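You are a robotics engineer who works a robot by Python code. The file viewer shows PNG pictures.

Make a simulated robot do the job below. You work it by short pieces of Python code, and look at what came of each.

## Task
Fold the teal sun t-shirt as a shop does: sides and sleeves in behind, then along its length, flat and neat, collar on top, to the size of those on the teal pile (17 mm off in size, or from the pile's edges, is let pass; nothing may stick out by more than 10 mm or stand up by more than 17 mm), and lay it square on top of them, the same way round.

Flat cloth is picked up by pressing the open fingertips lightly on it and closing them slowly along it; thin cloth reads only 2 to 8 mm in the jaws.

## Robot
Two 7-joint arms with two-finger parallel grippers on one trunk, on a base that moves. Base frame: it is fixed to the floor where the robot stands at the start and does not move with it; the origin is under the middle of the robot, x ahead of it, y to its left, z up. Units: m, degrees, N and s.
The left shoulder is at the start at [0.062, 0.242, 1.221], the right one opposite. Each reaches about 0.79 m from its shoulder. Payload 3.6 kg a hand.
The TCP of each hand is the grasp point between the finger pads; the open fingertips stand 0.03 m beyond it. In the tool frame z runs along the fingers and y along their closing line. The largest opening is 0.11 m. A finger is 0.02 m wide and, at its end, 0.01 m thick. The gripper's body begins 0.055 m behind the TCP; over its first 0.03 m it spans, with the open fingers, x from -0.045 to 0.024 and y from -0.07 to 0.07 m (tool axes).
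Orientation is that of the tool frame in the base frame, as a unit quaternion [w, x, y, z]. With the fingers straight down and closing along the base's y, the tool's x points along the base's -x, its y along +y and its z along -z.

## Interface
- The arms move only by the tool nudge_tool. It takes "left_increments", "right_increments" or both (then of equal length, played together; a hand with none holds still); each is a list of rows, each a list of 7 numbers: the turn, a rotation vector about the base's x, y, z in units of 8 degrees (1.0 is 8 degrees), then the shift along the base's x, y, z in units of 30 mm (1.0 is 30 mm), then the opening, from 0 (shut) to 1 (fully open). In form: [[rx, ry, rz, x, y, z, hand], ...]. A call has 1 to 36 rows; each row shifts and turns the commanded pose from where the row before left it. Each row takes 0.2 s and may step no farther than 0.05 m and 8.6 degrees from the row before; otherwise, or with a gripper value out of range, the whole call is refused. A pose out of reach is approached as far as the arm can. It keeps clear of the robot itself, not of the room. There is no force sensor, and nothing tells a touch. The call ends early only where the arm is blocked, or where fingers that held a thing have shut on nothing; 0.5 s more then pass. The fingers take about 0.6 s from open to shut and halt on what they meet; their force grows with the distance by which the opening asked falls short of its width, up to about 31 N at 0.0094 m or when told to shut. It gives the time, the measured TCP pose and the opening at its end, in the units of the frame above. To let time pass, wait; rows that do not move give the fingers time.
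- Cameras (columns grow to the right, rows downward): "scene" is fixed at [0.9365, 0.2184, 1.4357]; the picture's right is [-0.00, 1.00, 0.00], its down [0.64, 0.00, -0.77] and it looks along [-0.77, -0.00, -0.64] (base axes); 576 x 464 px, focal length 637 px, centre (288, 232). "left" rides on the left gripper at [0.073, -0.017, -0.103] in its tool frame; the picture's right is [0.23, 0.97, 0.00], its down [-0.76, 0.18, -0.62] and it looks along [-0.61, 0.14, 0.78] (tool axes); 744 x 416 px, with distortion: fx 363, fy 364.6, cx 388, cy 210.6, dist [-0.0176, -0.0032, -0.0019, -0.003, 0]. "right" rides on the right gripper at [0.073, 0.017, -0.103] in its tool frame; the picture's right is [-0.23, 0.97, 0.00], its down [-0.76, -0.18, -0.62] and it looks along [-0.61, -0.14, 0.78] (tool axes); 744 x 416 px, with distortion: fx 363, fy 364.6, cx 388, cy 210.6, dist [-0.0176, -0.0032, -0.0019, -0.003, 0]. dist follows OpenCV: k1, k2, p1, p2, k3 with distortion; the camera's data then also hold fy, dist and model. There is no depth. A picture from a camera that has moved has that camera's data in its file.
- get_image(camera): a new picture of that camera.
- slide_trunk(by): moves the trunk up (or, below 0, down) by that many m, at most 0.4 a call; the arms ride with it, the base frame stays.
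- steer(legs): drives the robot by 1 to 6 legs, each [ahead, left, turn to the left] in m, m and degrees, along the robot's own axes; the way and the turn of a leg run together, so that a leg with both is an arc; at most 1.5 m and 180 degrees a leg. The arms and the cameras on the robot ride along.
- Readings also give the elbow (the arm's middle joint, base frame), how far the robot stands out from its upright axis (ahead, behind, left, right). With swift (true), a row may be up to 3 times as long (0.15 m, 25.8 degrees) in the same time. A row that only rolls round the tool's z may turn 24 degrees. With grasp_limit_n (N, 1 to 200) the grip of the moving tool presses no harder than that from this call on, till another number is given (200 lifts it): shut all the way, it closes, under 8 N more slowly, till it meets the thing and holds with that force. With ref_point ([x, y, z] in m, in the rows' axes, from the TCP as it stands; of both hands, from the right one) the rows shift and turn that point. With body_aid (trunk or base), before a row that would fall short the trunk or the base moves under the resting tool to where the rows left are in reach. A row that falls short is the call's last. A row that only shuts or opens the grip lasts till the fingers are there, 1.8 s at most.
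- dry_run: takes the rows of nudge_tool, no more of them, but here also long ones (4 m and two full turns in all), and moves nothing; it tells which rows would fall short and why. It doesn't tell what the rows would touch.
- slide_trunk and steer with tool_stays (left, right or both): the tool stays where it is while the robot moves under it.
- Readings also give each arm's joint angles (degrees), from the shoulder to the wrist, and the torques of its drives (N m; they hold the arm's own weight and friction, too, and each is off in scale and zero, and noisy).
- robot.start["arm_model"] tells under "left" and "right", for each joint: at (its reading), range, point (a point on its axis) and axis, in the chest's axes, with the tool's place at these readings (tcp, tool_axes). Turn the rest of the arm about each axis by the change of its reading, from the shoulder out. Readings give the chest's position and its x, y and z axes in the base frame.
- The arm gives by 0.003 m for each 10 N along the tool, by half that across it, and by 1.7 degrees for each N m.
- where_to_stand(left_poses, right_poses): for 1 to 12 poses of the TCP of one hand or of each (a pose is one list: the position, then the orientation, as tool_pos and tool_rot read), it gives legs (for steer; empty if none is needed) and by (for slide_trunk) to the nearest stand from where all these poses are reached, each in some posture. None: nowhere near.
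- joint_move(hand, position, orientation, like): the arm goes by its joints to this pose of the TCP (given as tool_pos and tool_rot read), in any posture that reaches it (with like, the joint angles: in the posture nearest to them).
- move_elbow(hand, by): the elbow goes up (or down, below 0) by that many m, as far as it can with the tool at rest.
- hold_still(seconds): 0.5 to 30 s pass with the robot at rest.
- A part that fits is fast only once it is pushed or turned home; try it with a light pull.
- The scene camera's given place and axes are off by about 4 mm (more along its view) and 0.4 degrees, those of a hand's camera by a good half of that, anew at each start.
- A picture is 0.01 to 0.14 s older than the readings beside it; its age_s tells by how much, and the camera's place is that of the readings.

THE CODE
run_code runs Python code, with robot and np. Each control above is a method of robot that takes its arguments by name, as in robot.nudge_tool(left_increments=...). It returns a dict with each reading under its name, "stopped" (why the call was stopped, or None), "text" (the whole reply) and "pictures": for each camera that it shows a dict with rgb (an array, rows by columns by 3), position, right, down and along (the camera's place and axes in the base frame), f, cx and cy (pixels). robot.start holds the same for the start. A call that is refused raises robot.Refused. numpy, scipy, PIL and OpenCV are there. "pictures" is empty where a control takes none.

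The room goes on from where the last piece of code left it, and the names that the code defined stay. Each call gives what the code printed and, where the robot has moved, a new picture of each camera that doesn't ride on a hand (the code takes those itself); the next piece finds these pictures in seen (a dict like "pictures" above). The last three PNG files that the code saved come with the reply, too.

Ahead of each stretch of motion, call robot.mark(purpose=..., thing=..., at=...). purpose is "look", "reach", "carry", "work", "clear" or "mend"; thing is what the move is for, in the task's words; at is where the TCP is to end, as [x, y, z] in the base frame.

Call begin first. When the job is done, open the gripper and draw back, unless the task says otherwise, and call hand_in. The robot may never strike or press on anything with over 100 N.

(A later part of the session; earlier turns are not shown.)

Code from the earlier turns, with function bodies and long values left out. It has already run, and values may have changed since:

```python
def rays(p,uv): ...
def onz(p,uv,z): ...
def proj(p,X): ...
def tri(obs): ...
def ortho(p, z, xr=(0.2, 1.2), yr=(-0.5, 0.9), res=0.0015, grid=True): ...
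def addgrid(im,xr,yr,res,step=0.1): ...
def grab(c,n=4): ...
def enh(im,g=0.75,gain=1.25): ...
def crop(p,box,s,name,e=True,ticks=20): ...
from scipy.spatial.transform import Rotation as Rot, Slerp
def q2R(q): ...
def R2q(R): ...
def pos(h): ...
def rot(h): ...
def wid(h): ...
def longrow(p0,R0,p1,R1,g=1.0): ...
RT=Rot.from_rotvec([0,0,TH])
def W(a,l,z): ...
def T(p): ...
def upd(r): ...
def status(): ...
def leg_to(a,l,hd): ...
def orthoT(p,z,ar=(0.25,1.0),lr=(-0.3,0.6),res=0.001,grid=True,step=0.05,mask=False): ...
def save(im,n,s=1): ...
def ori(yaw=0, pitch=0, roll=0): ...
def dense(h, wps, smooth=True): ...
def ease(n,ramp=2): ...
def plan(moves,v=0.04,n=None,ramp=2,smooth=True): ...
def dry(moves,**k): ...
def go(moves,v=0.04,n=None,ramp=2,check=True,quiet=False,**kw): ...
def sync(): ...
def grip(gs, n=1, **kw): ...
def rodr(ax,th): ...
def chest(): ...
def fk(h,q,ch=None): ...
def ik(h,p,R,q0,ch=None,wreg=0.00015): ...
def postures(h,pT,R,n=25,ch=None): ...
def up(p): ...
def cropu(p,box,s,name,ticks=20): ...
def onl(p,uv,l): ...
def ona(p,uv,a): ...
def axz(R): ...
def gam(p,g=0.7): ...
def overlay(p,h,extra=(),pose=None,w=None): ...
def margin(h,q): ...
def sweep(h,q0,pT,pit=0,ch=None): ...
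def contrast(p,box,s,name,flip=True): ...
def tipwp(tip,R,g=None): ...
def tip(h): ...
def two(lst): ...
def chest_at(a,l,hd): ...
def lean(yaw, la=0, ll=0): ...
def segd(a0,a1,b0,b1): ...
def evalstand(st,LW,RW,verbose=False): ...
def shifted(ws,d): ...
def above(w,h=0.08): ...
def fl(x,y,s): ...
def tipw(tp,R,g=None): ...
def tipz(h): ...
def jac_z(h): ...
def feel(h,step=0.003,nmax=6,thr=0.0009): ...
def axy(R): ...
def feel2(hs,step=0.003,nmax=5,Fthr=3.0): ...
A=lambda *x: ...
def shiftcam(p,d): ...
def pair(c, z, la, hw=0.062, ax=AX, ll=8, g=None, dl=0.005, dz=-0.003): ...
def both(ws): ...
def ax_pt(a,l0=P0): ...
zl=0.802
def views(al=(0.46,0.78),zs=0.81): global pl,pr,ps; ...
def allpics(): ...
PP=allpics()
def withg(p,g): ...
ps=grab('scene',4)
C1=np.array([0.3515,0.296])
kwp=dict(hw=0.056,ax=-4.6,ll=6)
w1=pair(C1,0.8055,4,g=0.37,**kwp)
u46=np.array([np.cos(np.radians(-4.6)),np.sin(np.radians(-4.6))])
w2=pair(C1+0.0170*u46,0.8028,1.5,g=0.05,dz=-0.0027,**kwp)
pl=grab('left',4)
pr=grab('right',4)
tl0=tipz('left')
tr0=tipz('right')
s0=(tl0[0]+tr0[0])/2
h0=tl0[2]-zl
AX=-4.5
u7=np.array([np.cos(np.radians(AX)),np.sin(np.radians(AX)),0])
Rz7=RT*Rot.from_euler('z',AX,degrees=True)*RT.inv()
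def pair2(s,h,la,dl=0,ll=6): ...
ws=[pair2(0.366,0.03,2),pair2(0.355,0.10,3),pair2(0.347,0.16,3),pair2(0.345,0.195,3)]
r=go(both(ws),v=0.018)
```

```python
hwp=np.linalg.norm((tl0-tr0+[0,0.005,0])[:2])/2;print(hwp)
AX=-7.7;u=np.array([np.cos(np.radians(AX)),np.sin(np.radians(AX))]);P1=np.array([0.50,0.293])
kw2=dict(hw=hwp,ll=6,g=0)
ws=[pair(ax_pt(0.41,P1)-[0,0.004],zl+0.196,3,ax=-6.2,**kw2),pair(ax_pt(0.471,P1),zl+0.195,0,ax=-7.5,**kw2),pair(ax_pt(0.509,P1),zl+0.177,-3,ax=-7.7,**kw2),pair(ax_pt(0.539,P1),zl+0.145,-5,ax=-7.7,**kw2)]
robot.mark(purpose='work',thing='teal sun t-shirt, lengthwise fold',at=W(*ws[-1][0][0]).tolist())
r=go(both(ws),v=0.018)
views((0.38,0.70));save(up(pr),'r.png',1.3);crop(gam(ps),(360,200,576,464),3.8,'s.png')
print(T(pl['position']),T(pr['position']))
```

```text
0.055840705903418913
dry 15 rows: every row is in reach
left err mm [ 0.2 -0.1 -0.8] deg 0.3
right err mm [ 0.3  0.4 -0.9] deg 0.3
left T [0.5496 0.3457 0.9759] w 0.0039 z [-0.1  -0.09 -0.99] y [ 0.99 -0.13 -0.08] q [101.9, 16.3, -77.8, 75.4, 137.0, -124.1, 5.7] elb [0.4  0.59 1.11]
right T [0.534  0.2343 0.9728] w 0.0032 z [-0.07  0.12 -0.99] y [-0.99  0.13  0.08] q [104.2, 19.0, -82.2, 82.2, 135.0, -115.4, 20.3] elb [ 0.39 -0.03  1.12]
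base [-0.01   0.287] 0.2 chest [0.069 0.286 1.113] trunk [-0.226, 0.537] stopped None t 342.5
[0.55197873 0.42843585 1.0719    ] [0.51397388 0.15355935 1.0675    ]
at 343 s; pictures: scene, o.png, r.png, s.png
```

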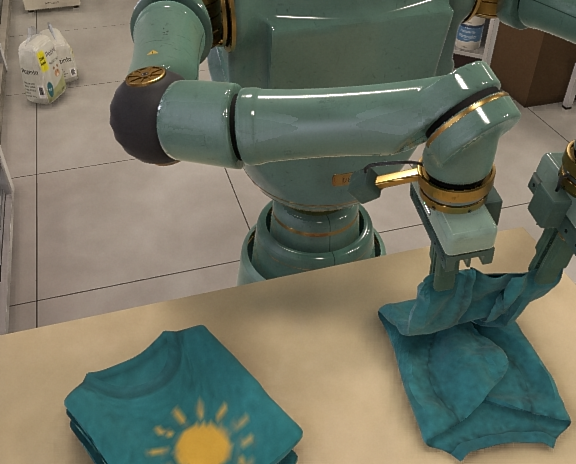

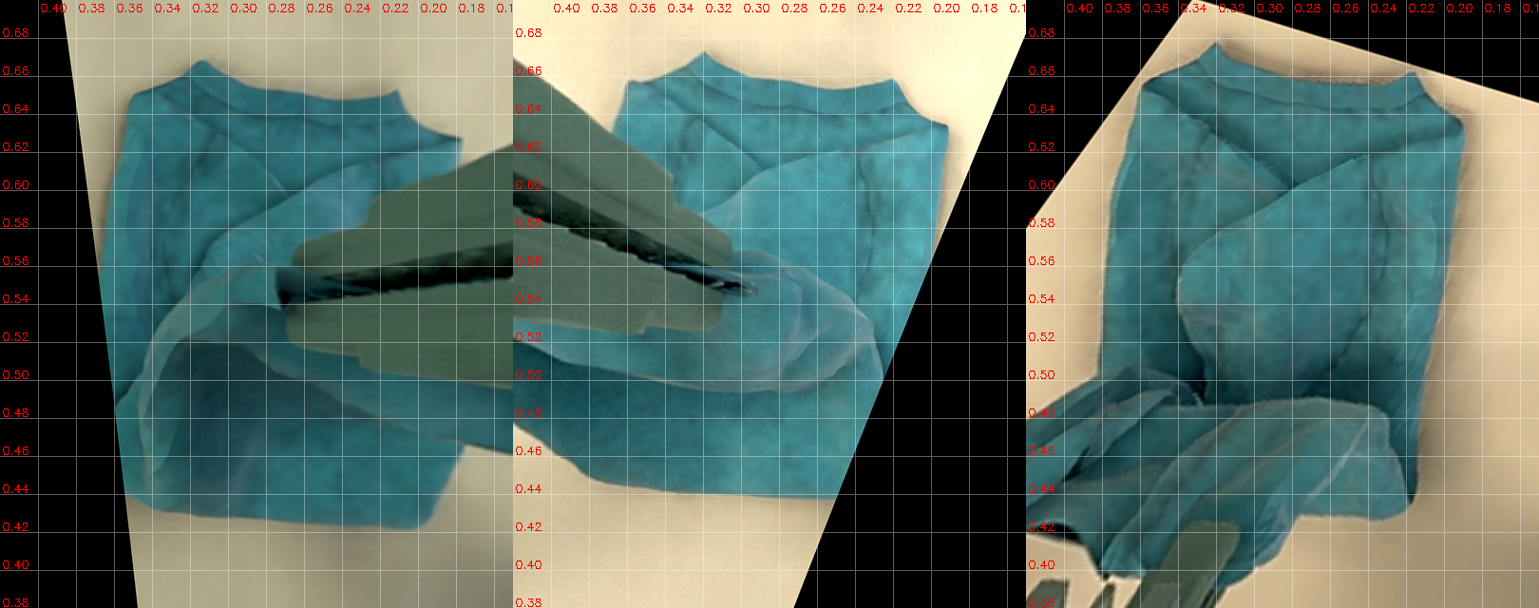

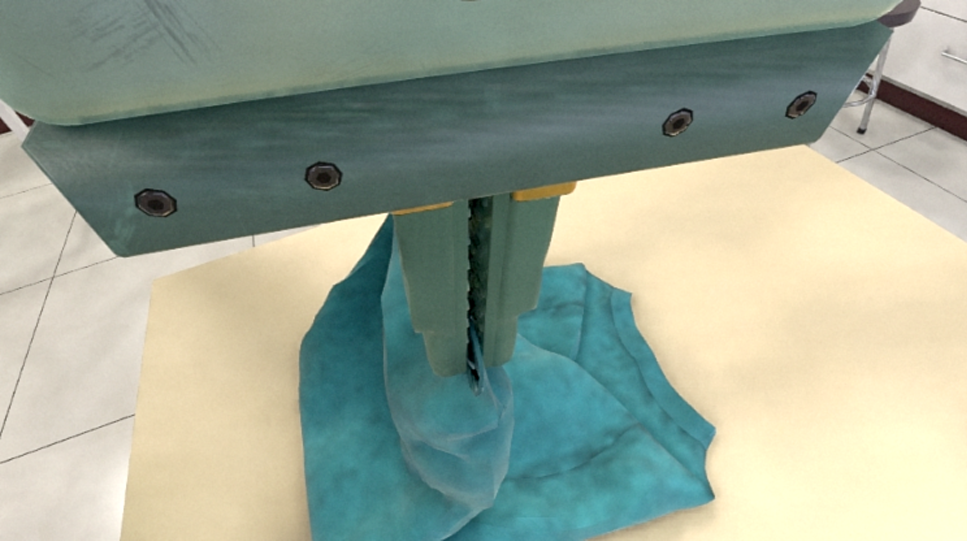

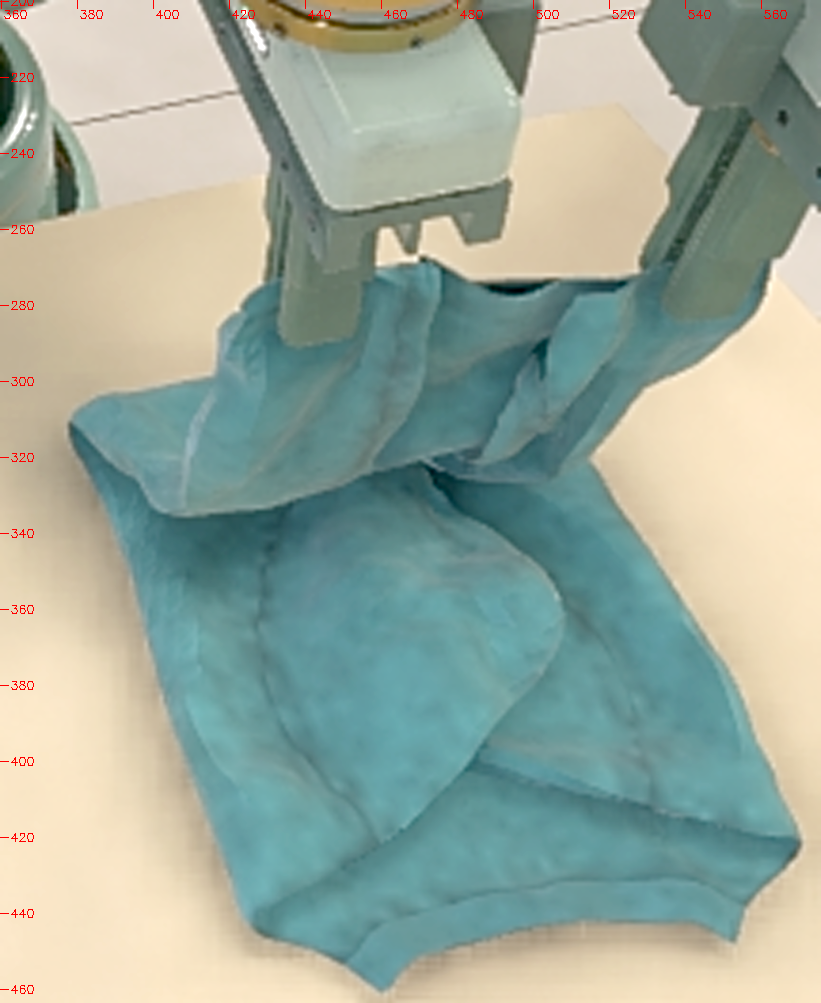

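```python
def skew(p,dz):
    (a,Ra,ga),(b,Rb,gb)=p;return (a+[0,0,dz],Ra,ga),(b-[0,0,dz],Rb,gb)
kw2=dict(hw=hwp,ll=6,g=0,ax=-8)
ws=[skew(pair(ax_pt(0.526,P1),zl+0.172,-4,**kw2),0.003),skew(pair(ax_pt(0.526,P1),zl+0.188,-3,**kw2),0.004),skew(pair(ax_pt(0.556,P1),zl+0.152,-5,**kw2),0.003)]
robot.mark(purpose='work',thing='teal sun t-shirt, lengthwise fold',at=W(*ws[-1][0][0]).tolist())
r=go(both(ws[:2]),v=0.012,quiet=True)
r=go(both(ws[2:]),v=0.014)
views((0.38,0.70));save(up(gam(pl)),'l.png',1.3);crop(gam(ps),(360,200,576,464),3.8,'s.png')
```

```text
dry 7 rows: every row is in reach
dry 6 rows: every row is in reach
left err mm [ 0.6  0.8 -1.6] deg 0.1
right err mm [ 0.2  0.5 -0.3] deg 0.2
left T [0.5674 0.3443 0.9851] w 0.0039 z [-0.1  -0.09 -0.99] y [ 0.99 -0.14 -0.09] q [102.5, 13.6, -76.2, 68.6, 137.6, -127.0, 3.1] elb [0.4  0.57 1.11]
right T [0.5506 0.2322 0.9774] w 0.0032 z [-0.07  0.11 -0.99] y [-0.99  0.13  0.08] q [103.8, 17.3, -80.6, 77.2, 135.2, -117.9, 18.4] elb [ 0.4  -0.02  1.12]
base [-0.01   0.287] 0.2 chest [0.069 0.286 1.112] trunk [-0.226, 0.537] stopped None t 346.6
at 347 s; pictures: scene, o.png, l.png, s.png
```

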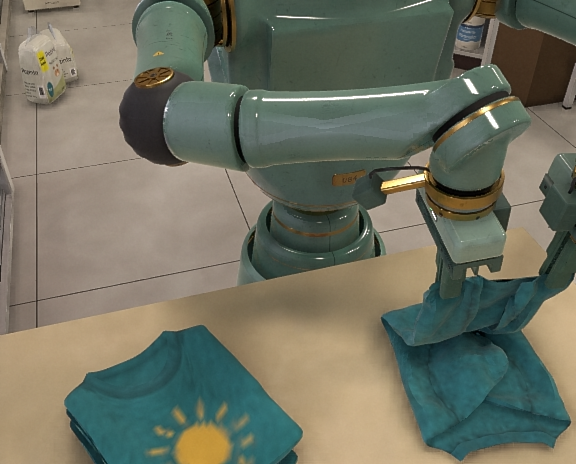

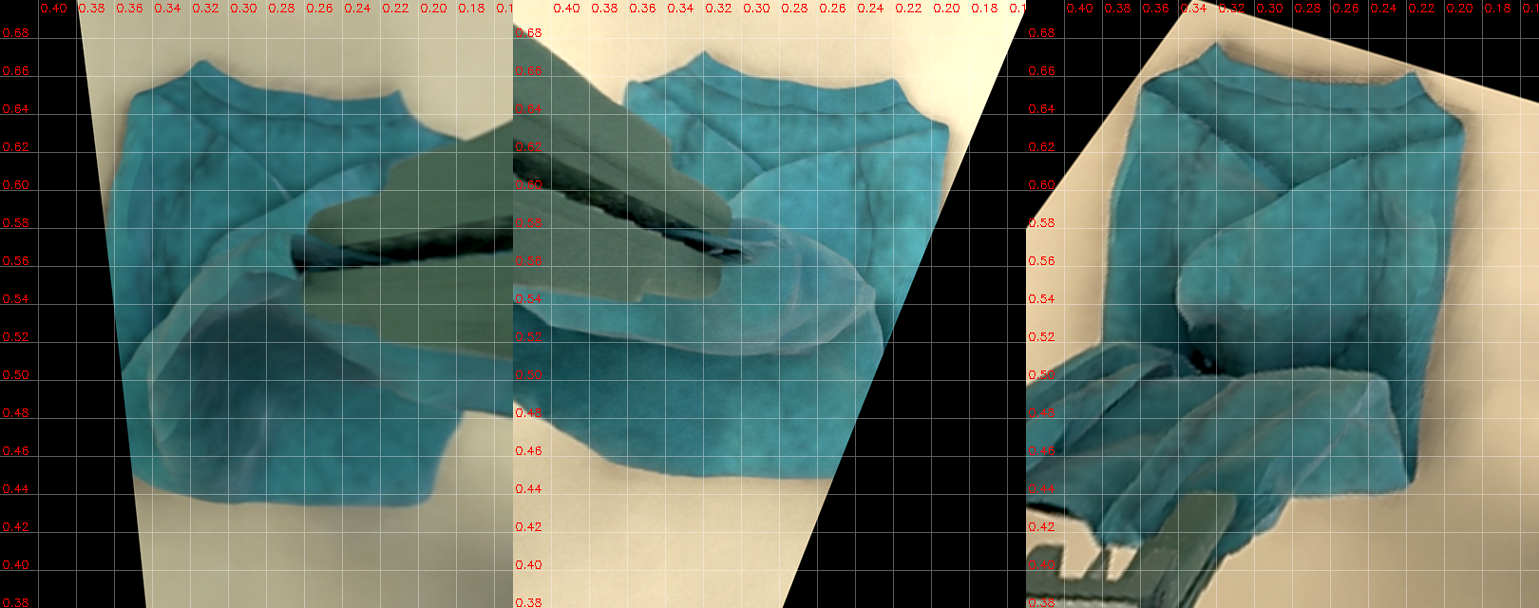

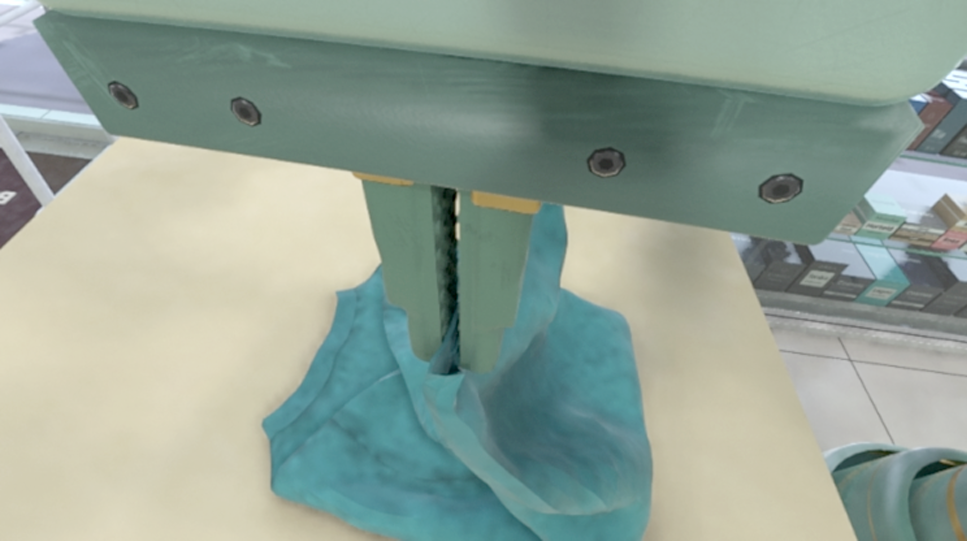

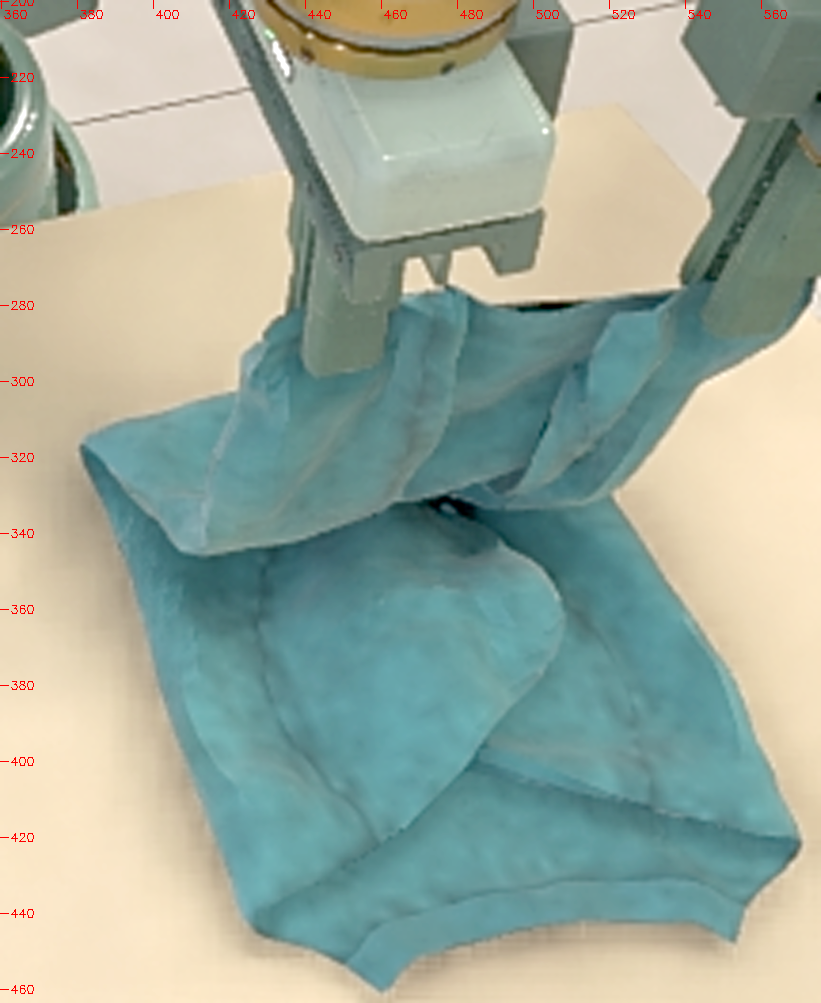

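```python
ws=[skew(pair(ax_pt(0.535,P1)-[0,0.003],zl+0.182,-4,**kw2),0.008),skew(pair(ax_pt(0.528,P1)-[0,0.004],zl+0.196,-3,**kw2),0.0125),skew(pair(ax_pt(0.558,P1)-[0,0.002],zl+0.156,-5,**kw2),0.008)]
robot.mark(purpose='work',thing='teal sun t-shirt, lengthwise fold',at=W(*ws[-1][0][0]).tolist())
r=go(both(ws[:2]),v=0.012,quiet=True)
r=go(both(ws[2:]),v=0.014)
views((0.38,0.70));save(up(gam(pl)),'l.png',1.3);crop(gam(ps),(360,200,576,464),3.8,'s.png')
```

```text
dry 8 rows: every row is in reach
dry 6 rows: every row is in reach
left err mm [-0.2  0.2 -1.2] deg 0.3
right err mm [ 0.7  0.8 -0.8] deg 0.1
left T [0.5686 0.3414 0.9945] w 0.0039 z [-0.1  -0.09 -0.99] y [ 0.99 -0.14 -0.08] q [104.0, 13.0, -76.8, 67.6, 138.7, -127.0, 2.8] elb [0.4  0.57 1.12]
right T [0.553  0.2302 0.9759] w 0.0032 z [-0.07  0.12 -0.99] y [-0.99  0.13  0.09] q [103.8, 17.4, -80.8, 76.4, 135.4, -117.7, 17.6] elb [ 0.4  -0.02  1.12]
base [-0.01   0.287] 0.2 chest [0.069 0.286 1.112] trunk [-0.226, 0.537] stopped None t 350.8
at 351 s; pictures: scene, o.png, l.png, s.png
```

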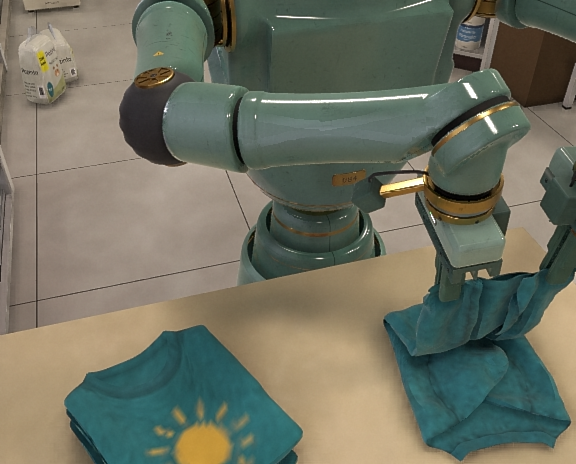

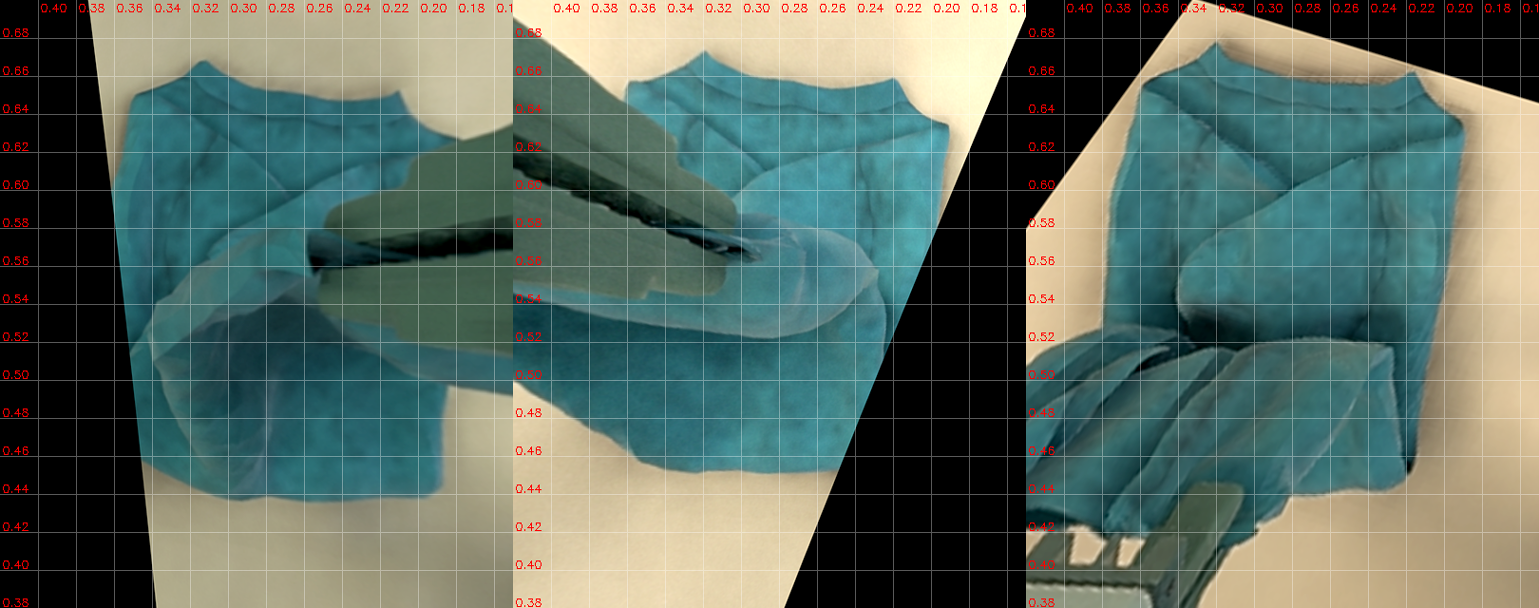

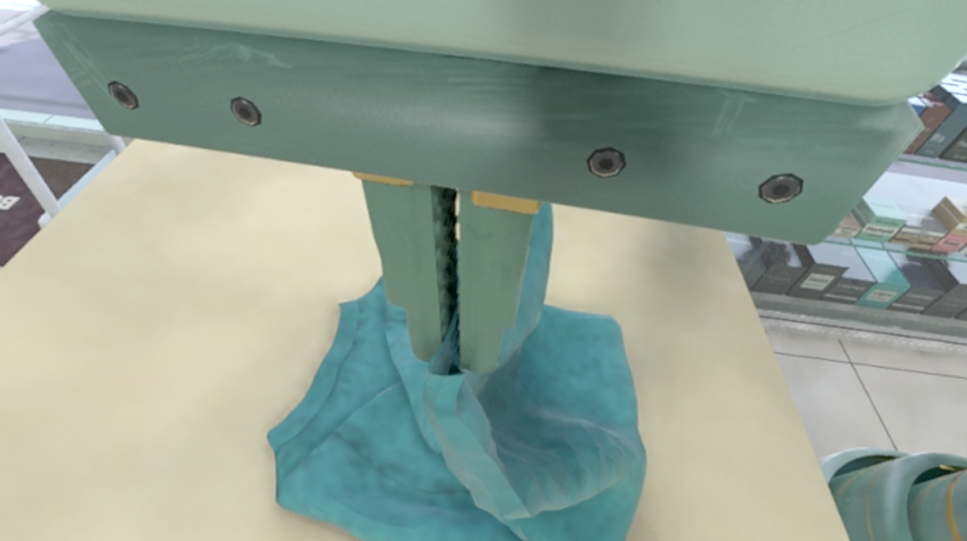

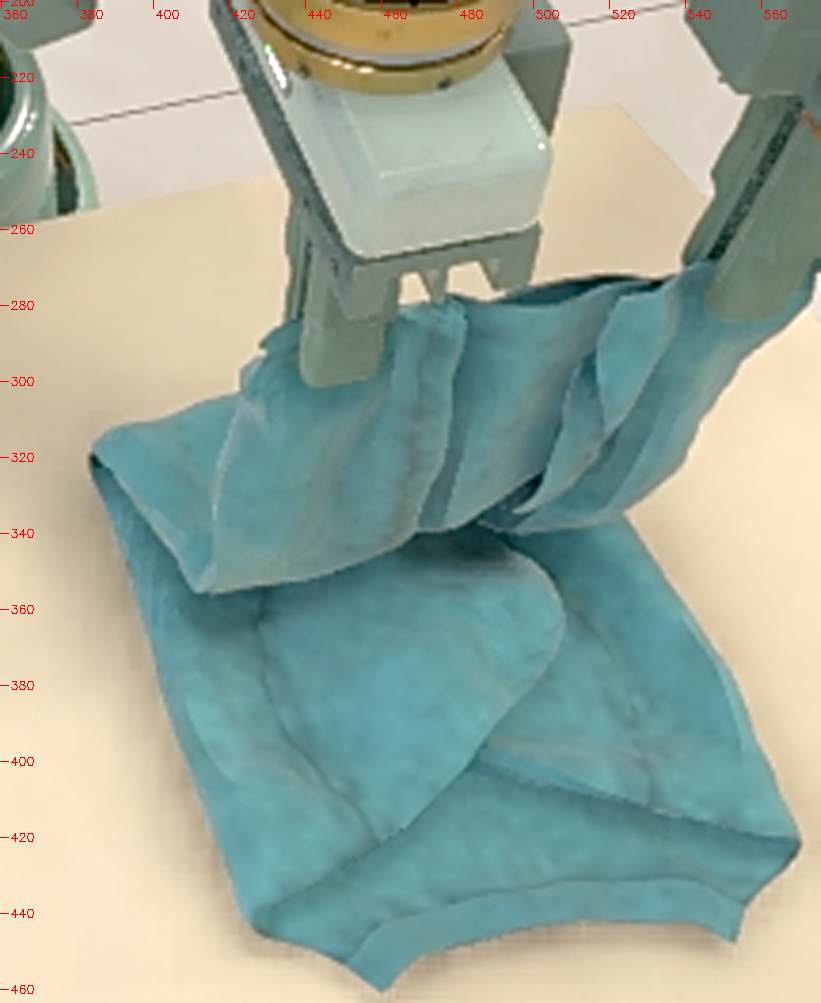

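```python
pl=grab('left',8);pr=grab('right',8)
contrast(pl,(220,0,480,270),4,'l.png');contrast(pr,(280,0,540,270),4,'r.png');cropu(gam(pl),(300,60,460,220),6,'l2.png')
```

```text
at 351 s; pictures: l.png, r.png, l2.png
```

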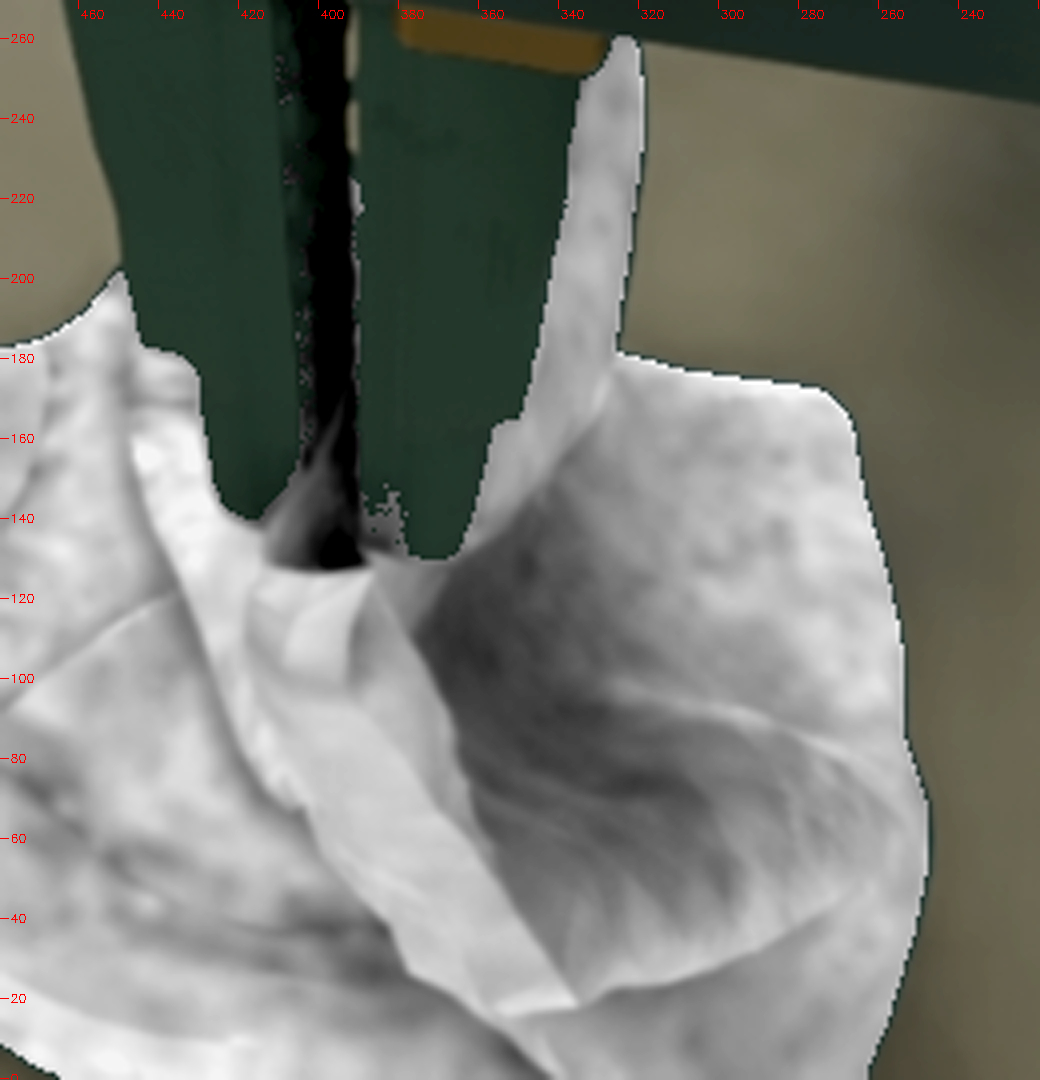

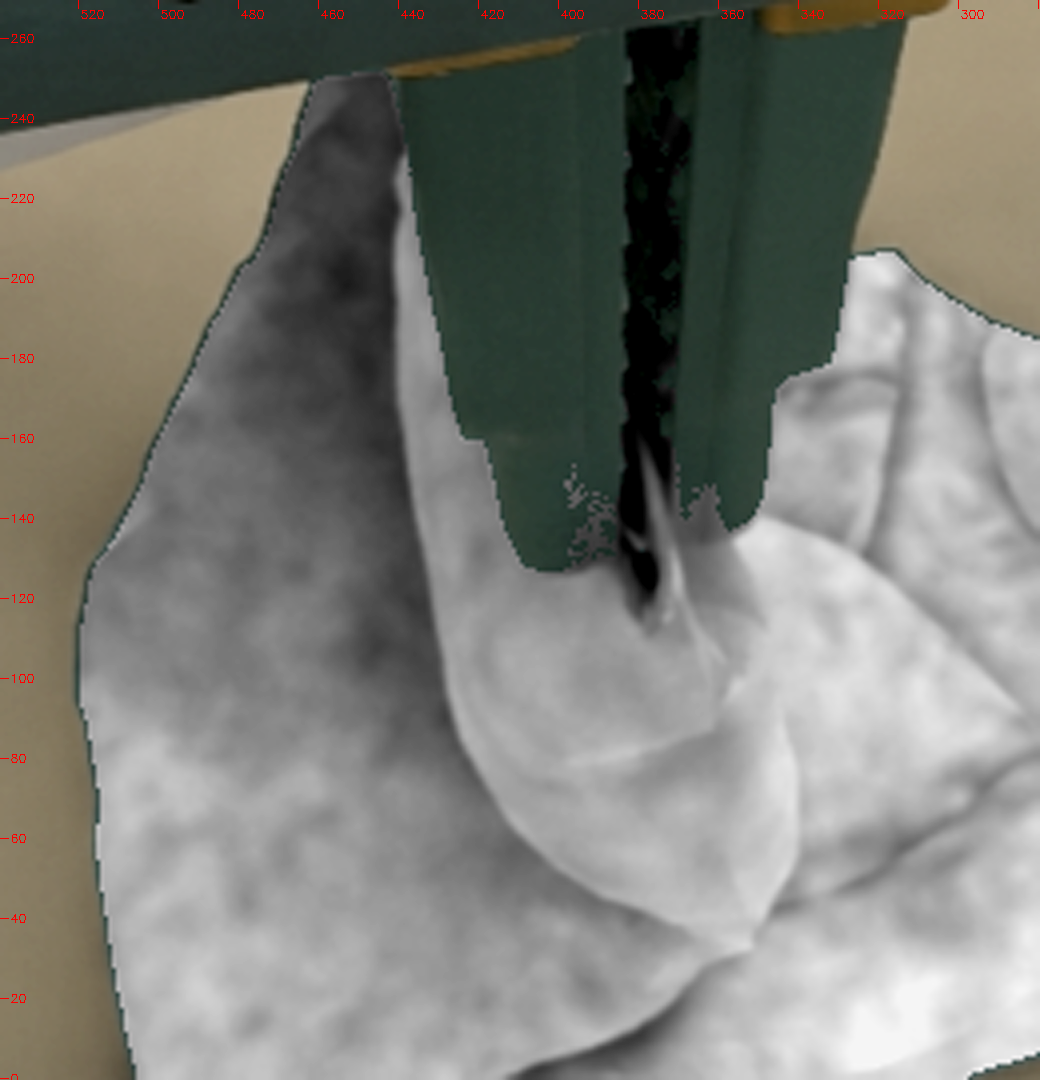

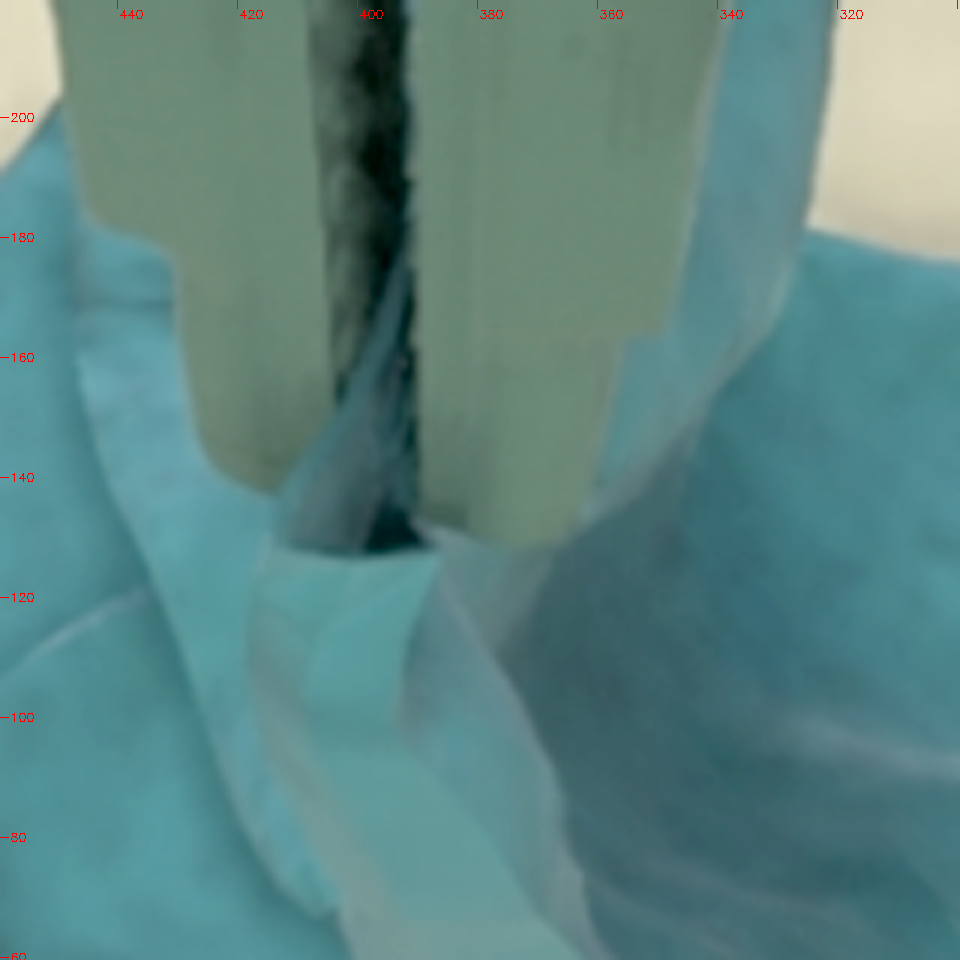

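```python
ps=grab('scene',8)
crop(gam(ps),(50,310,320,464),4,'s.png')
tg2=W(0.63,-0.03,0.84)
for k,p in allpics().items():
    uv,d,r2=proj(p,tg2);H,Wd=p['rgb'].shape[:2]
    if d[0]>0 and 0<uv[0,0]<Wd and 0<uv[0,1]<H and Wd>600:
        u_,v_=uv[0].astype(int);c=p['rgb'][v_,u_].astype(int)
        if c[2]>c[0]*1.3: print(k,T(p['position']).round(3),uv[0].round(),d[0].round(2),c)
```

```text
S.right [ 0.218 -0.019  1.213] [528. 247.] 0.52 [32 50 42]
Pa.right [0.512 0.371 0.91 ] [ 46. 165.] 0.31 [ 90 146 146]
P7.left [0.472 0.451 1.392] [429.  39.] 0.67 [37 77 77]
P8.left [0.472 0.451 1.392] [429.  39.] 0.67 [40 81 81]
P12.right [0.46  0.108 1.2  ] [283. 179.] 0.4 [ 85 137 130]
P14.right [0.465 0.112 1.108] [263. 216.] 0.33 [ 64 104  96]
P15.right [0.598 0.128 0.989] [ 75. 126.] 0.16 [ 80 127 124]
P16.right [0.534 0.22  1.072] [ 34. 123.] 0.25 [ 73 123 124]
PP.S.right [ 0.218 -0.019  1.213] [528. 247.] 0.52 [32 50 42]
PP.Pa.right [0.512 0.371 0.91 ] [ 46. 165.] 0.31 [ 90 146 146]
PP.P7.left [0.472 0.451 1.392] [429.  39.] 0.67 [37 77 77]
PP.P8.left [0.472 0.451 1.392] [429.  39.] 0.67 [40 81 81]
PP.P12.right [0.46  0.108 1.2  ] [283. 179.] 0.4 [ 85 137 130]
PP.P14.right [0.465 0.112 1.108] [263. 216.] 0.33 [ 64 104  96]
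PP.P15.right [0.598 0.128 0.989] [ 75. 126.] 0.16 [ 80 127 124]
PP.P16.right [0.534 0.22  1.072] [ 34. 123.] 0.25 [ 73 123 124]
PP.start.right [ 0.218 -0.019  1.213] [528. 247.] 0.52 [32 50 42]
start.right [ 0.218 -0.019  1.213] [528. 247.] 0.52 [32 50 42]
at 351 s; pictures: s.png
```

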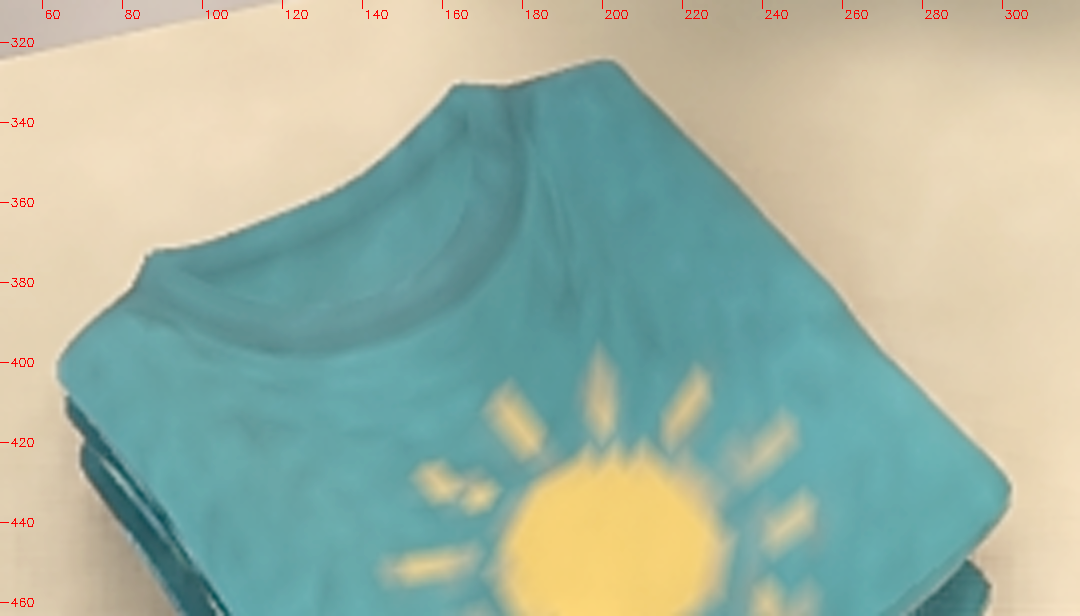

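```python
cropu(PP['P12.right'],(60,0,400,260),3.2,'a.png')
cropu(PP['P14.right'],(0,0,400,290),2.8,'b.png')
cropu(PP['P15.right'],(0,0,300,290),3,'c.png')
```

```text
at 351 s; pictures: a.png, b.png, c.png
```

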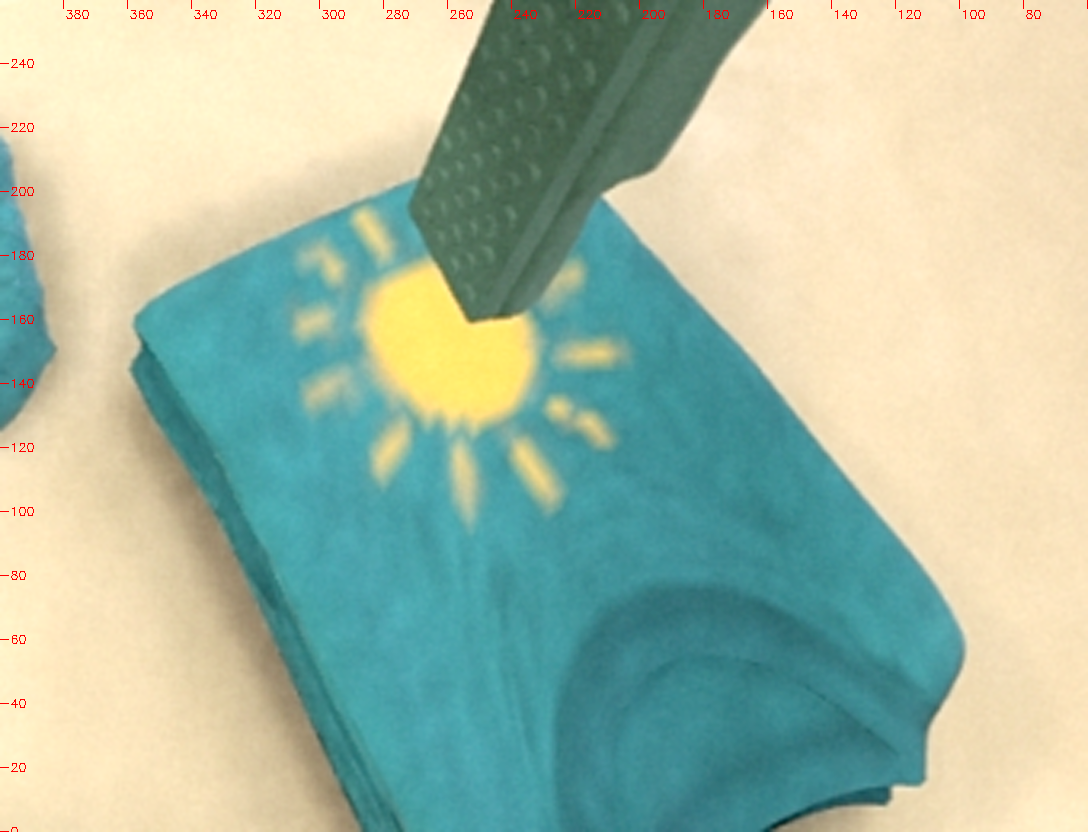

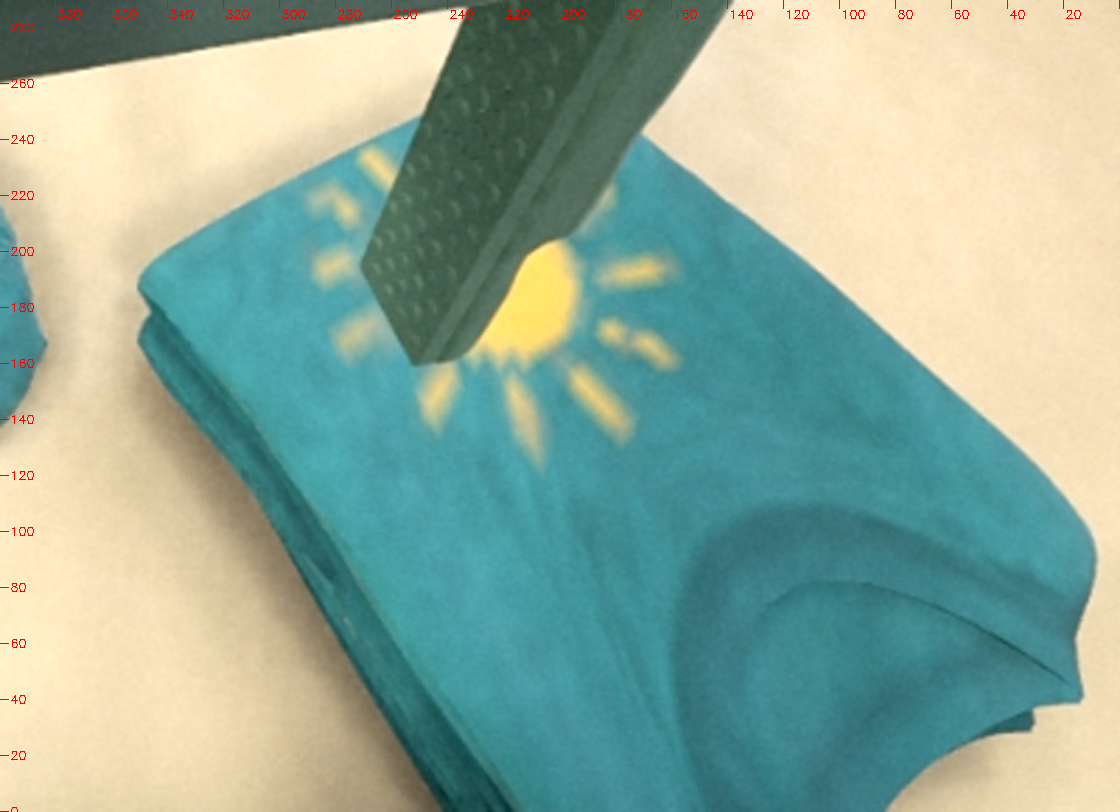

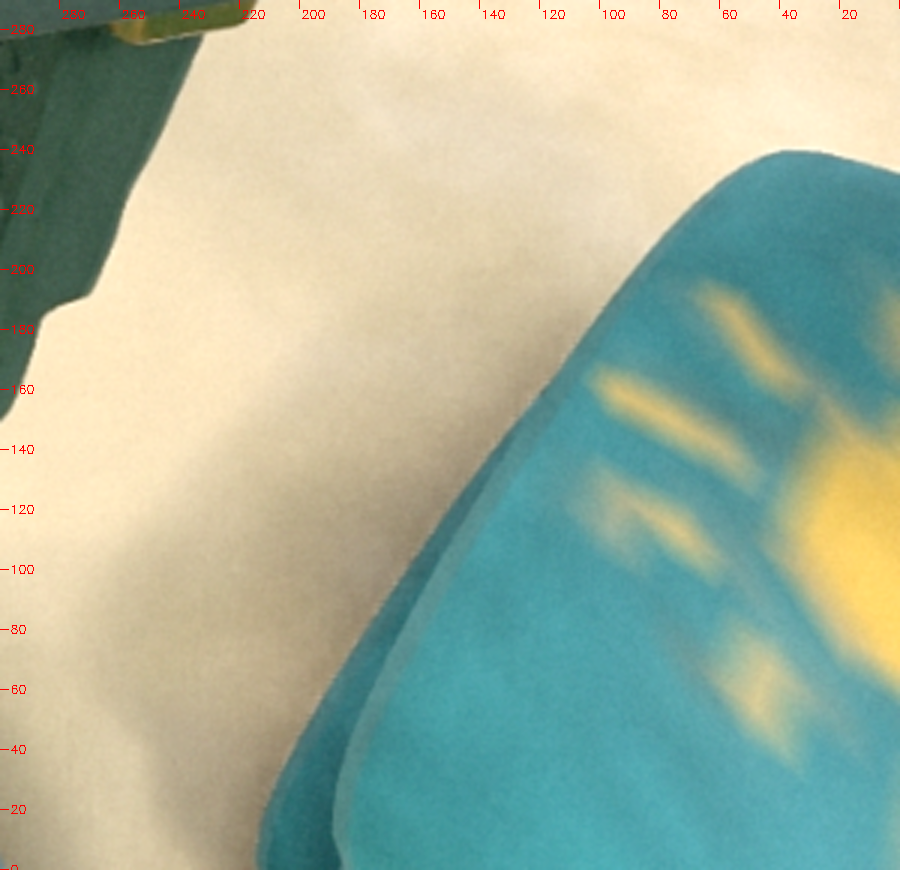

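```python
p12,p14,p15=PP['P12.right'],PP['P14.right'],PP['P15.right'];sr,sl=PP['start.right'],PP['start.left']
psr=shiftcam(ps,(0,-0.004,0))
F={}
for nm,obs in [('neckR',[(p12,A(111,16)),(p14,A(13.5,40)),(psr,A(87,373)),(sr,A(393,202)),(sl,A(40,73))]),('neckR rr',[(p12,A(111,16)),(p14,A(13.5,40)),(sr,A(393,202))]),('neckR sc',[(ps,A(87,373)),(sr,A(393,202))]),
 ('neckL',[(psr,A(163,331)),(sr,A(445,147)),(sl,A(98,31))]),('ray',[(p12,A(253,96)),(p14,A(207,122)),(psr,A(200,397))]),('ray rr',[(p12,A(253,96)),(p14,A(207,122))]),
 ('farL',[(p12,A(357,160)),(p14,A(350,187)),(psr,A(302,433))]),('farray',[(p12,A(287,195)),(p14,A(270,236)),(p15,A(102,165))]),('nearR',[(p12,A(99,57)),(p14,A(8,90)),(psr,A(64,400))])]:
    X,e=tri(obs);F[nm]=T(X);print(nm,T(X).round(4),e)
up_=np.array([np.cos(np.radians(21.5)),np.sin(np.radians(21.5))]);vp_=np.array([-up_[1],up_[0]])
for z in (0.84,0.845,0.85,0.855):
    pts=np.array([T(x)[:2] for x in onz(p15,A([186,30],[165,75],[140,120],[110,168],[80,208]),z)])
    pts2=np.array([T(x)[:2] for x in onz(p14,A([340,200],[310,219],[280,235],[255,247]),z)])
    print(z,(pts@up_).round(4),(pts@vp_).round(3),(pts2@up_).round(4))
print({k:(round(v[:2]@up_,4),round(v[:2]@vp_,4)) for k,v in F.items()})
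```

```text
neckR [ 0.4613 -0.1564  0.8453] [array([-5.8, -2.2]), array([-9. , -3.6]), array([1.8, 2.1]), array([0.4, 0.3]), array([6.2, 1.1])]
neckR rr [ 0.4641 -0.1579  0.8387] [array([-1. ,  0.9]), array([-0.1, -0.5]), array([ 0.4, -0.8])]
neckR sc [ 0.4591 -0.1547  0.8474] [array([-0.9, -0.1]), array([ 0.6, -0.3])]
neckL [ 0.4217 -0.0664  0.848 ] [array([-0.5, -0.3]), array([-0.1,  0.7]), array([ 1.1, -0.5])]
ray [ 0.5357 -0.0383  0.8533] [array([-2., -1.]), array([-2.6, -0.3]), array([3.2, 1.2])]
ray rr [ 0.5369 -0.0373  0.8517] [array([-0.1, -0.2]), array([0.2, 0.3])]
farL [0.6059 0.0546 0.8489] [array([-1. , -0.9]), array([-1.6,  0.4]), array([2.4, 0.2])]
farray [ 0.6465 -0.0264  0.849 ] [array([0.1, 0.6]), array([-0.4,  0.5]), array([-0.2, -2.6])]
nearR [ 0.494  -0.1804  0.8469] [array([-4. , -2.1]), array([-3.4,  0.1]), array([3.7, 2.7])]
0.84 [0.5896 0.5922 0.594  0.5952 0.5944] [-0.184 -0.207 -0.235 -0.273 -0.313] [0.5945 0.5981 0.5992 0.599 ]
0.845 [0.5901 0.5926 0.5944 0.5955 0.5947] [-0.181 -0.203 -0.23  -0.267 -0.306] [0.5923 0.5958 0.5969 0.5966]
0.85 [0.5905 0.593  0.5947 0.5957 0.595 ] [-0.179 -0.2   -0.226 -0.261 -0.298] [0.59   0.5935 0.5945 0.5943]
0.855 [0.591  0.5934 0.595  0.596  0.5953] [-0.176 -0.196 -0.221 -0.255 -0.291] [0.5877 0.5911 0.5922 0.592 ]
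{'neckR': (np.float64(0.3719), np.float64(-0.3145)), 'neckR rr': (np.float64(0.3739), np.float64(-0.317)), 'neckR sc': (np.float64(0.3705), np.float64(-0.3122)), 'neckL': (np.float64(0.368), np.float64(-0.2164)), 'ray': (np.float64(0.4844), np.float64(-0.232)), 'ray rr': (np.float64(0.4859), np.float64(-0.2314)), 'farL': (np.float64(0.5837), np.float64(-0.1713)), 'farray': (np.float64(0.5918), np.float64(-0.2615)), 'nearR': (np.float64(0.3935), np.float64(-0.3489))}
at 351 s; pictures: none, as the robot has not moved
```

```python
ws=[skew(pair(ax_pt(0.52,P1),zl+0.19,-3,**kw2),0.006),skew(pair(ax_pt(0.465,P1),zl+0.203,1,**kw2),0.004),skew(pair(ax_pt(0.41,P1)-[0,0.002],zl+0.195,4,**kw2),0.003),skew(pair(ax_pt(0.375,P1)-[0,0.004],zl+0.174,5,**kw2),0.002)]
robot.mark(purpose='mend',thing='teal sun t-shirt, lengthwise fold',at=W(*ws[-1][0][0]).tolist())
r=go(both(ws),v=0.022,quiet=True)
ps0=grab('scene',4);crop(gam(ps0),(340,120,576,464),3.0,'s0.png')
ws=[skew(pair(ax_pt(0.42,P1)-[0,0.004],zl+0.188,3,**kw2),0.003),skew(pair(ax_pt(0.471,P1)-[0,0.003],zl+0.193,0,**kw2),0.004),skew(pair(ax_pt(0.509,P1)-[0,0.002],zl+0.175,-3,**kw2),0.004),skew(pair(ax_pt(0.539,P1)-[0,0.001],zl+0.143,-5,**kw2),0.003)]
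robot.mark(purpose='work',thing='teal sun t-shirt, lengthwise fold',at=W(*ws[-1][0][0]).tolist())
r=go(both(ws),v=0.018)
views((0.38,0.70));crop(gam(ps),(360,200,576,464),3.8,'s.png')
```

```text
dry 12 rows: every row is in reach
dry 13 rows: every row is in reach
left err mm [ 0.7  0.3 -1.1] deg 0.3
right err mm [ 0.7 -0.1 -0.8] deg 0.3
left T [0.5505 0.3451 0.9766] w 0.0039 z [-0.1  -0.09 -0.99] y [ 0.99 -0.14 -0.08] q [101.5, 16.2, -76.8, 75.3, 136.8, -125.0, 5.8] elb [0.4  0.59 1.11]
right T [0.5341 0.2329 0.9679] w 0.0032 z [-0.07  0.12 -0.99] y [-0.99  0.13  0.08] q [103.5, 19.3, -81.9, 82.8, 134.1, -115.1, 20.4] elb [ 0.39 -0.03  1.11]
base [-0.01   0.287] 0.2 chest [0.07  0.286 1.112] trunk [-0.226, 0.537] stopped None t 357.1
at 357 s; pictures: scene, s0.png, o.png, s.png
```

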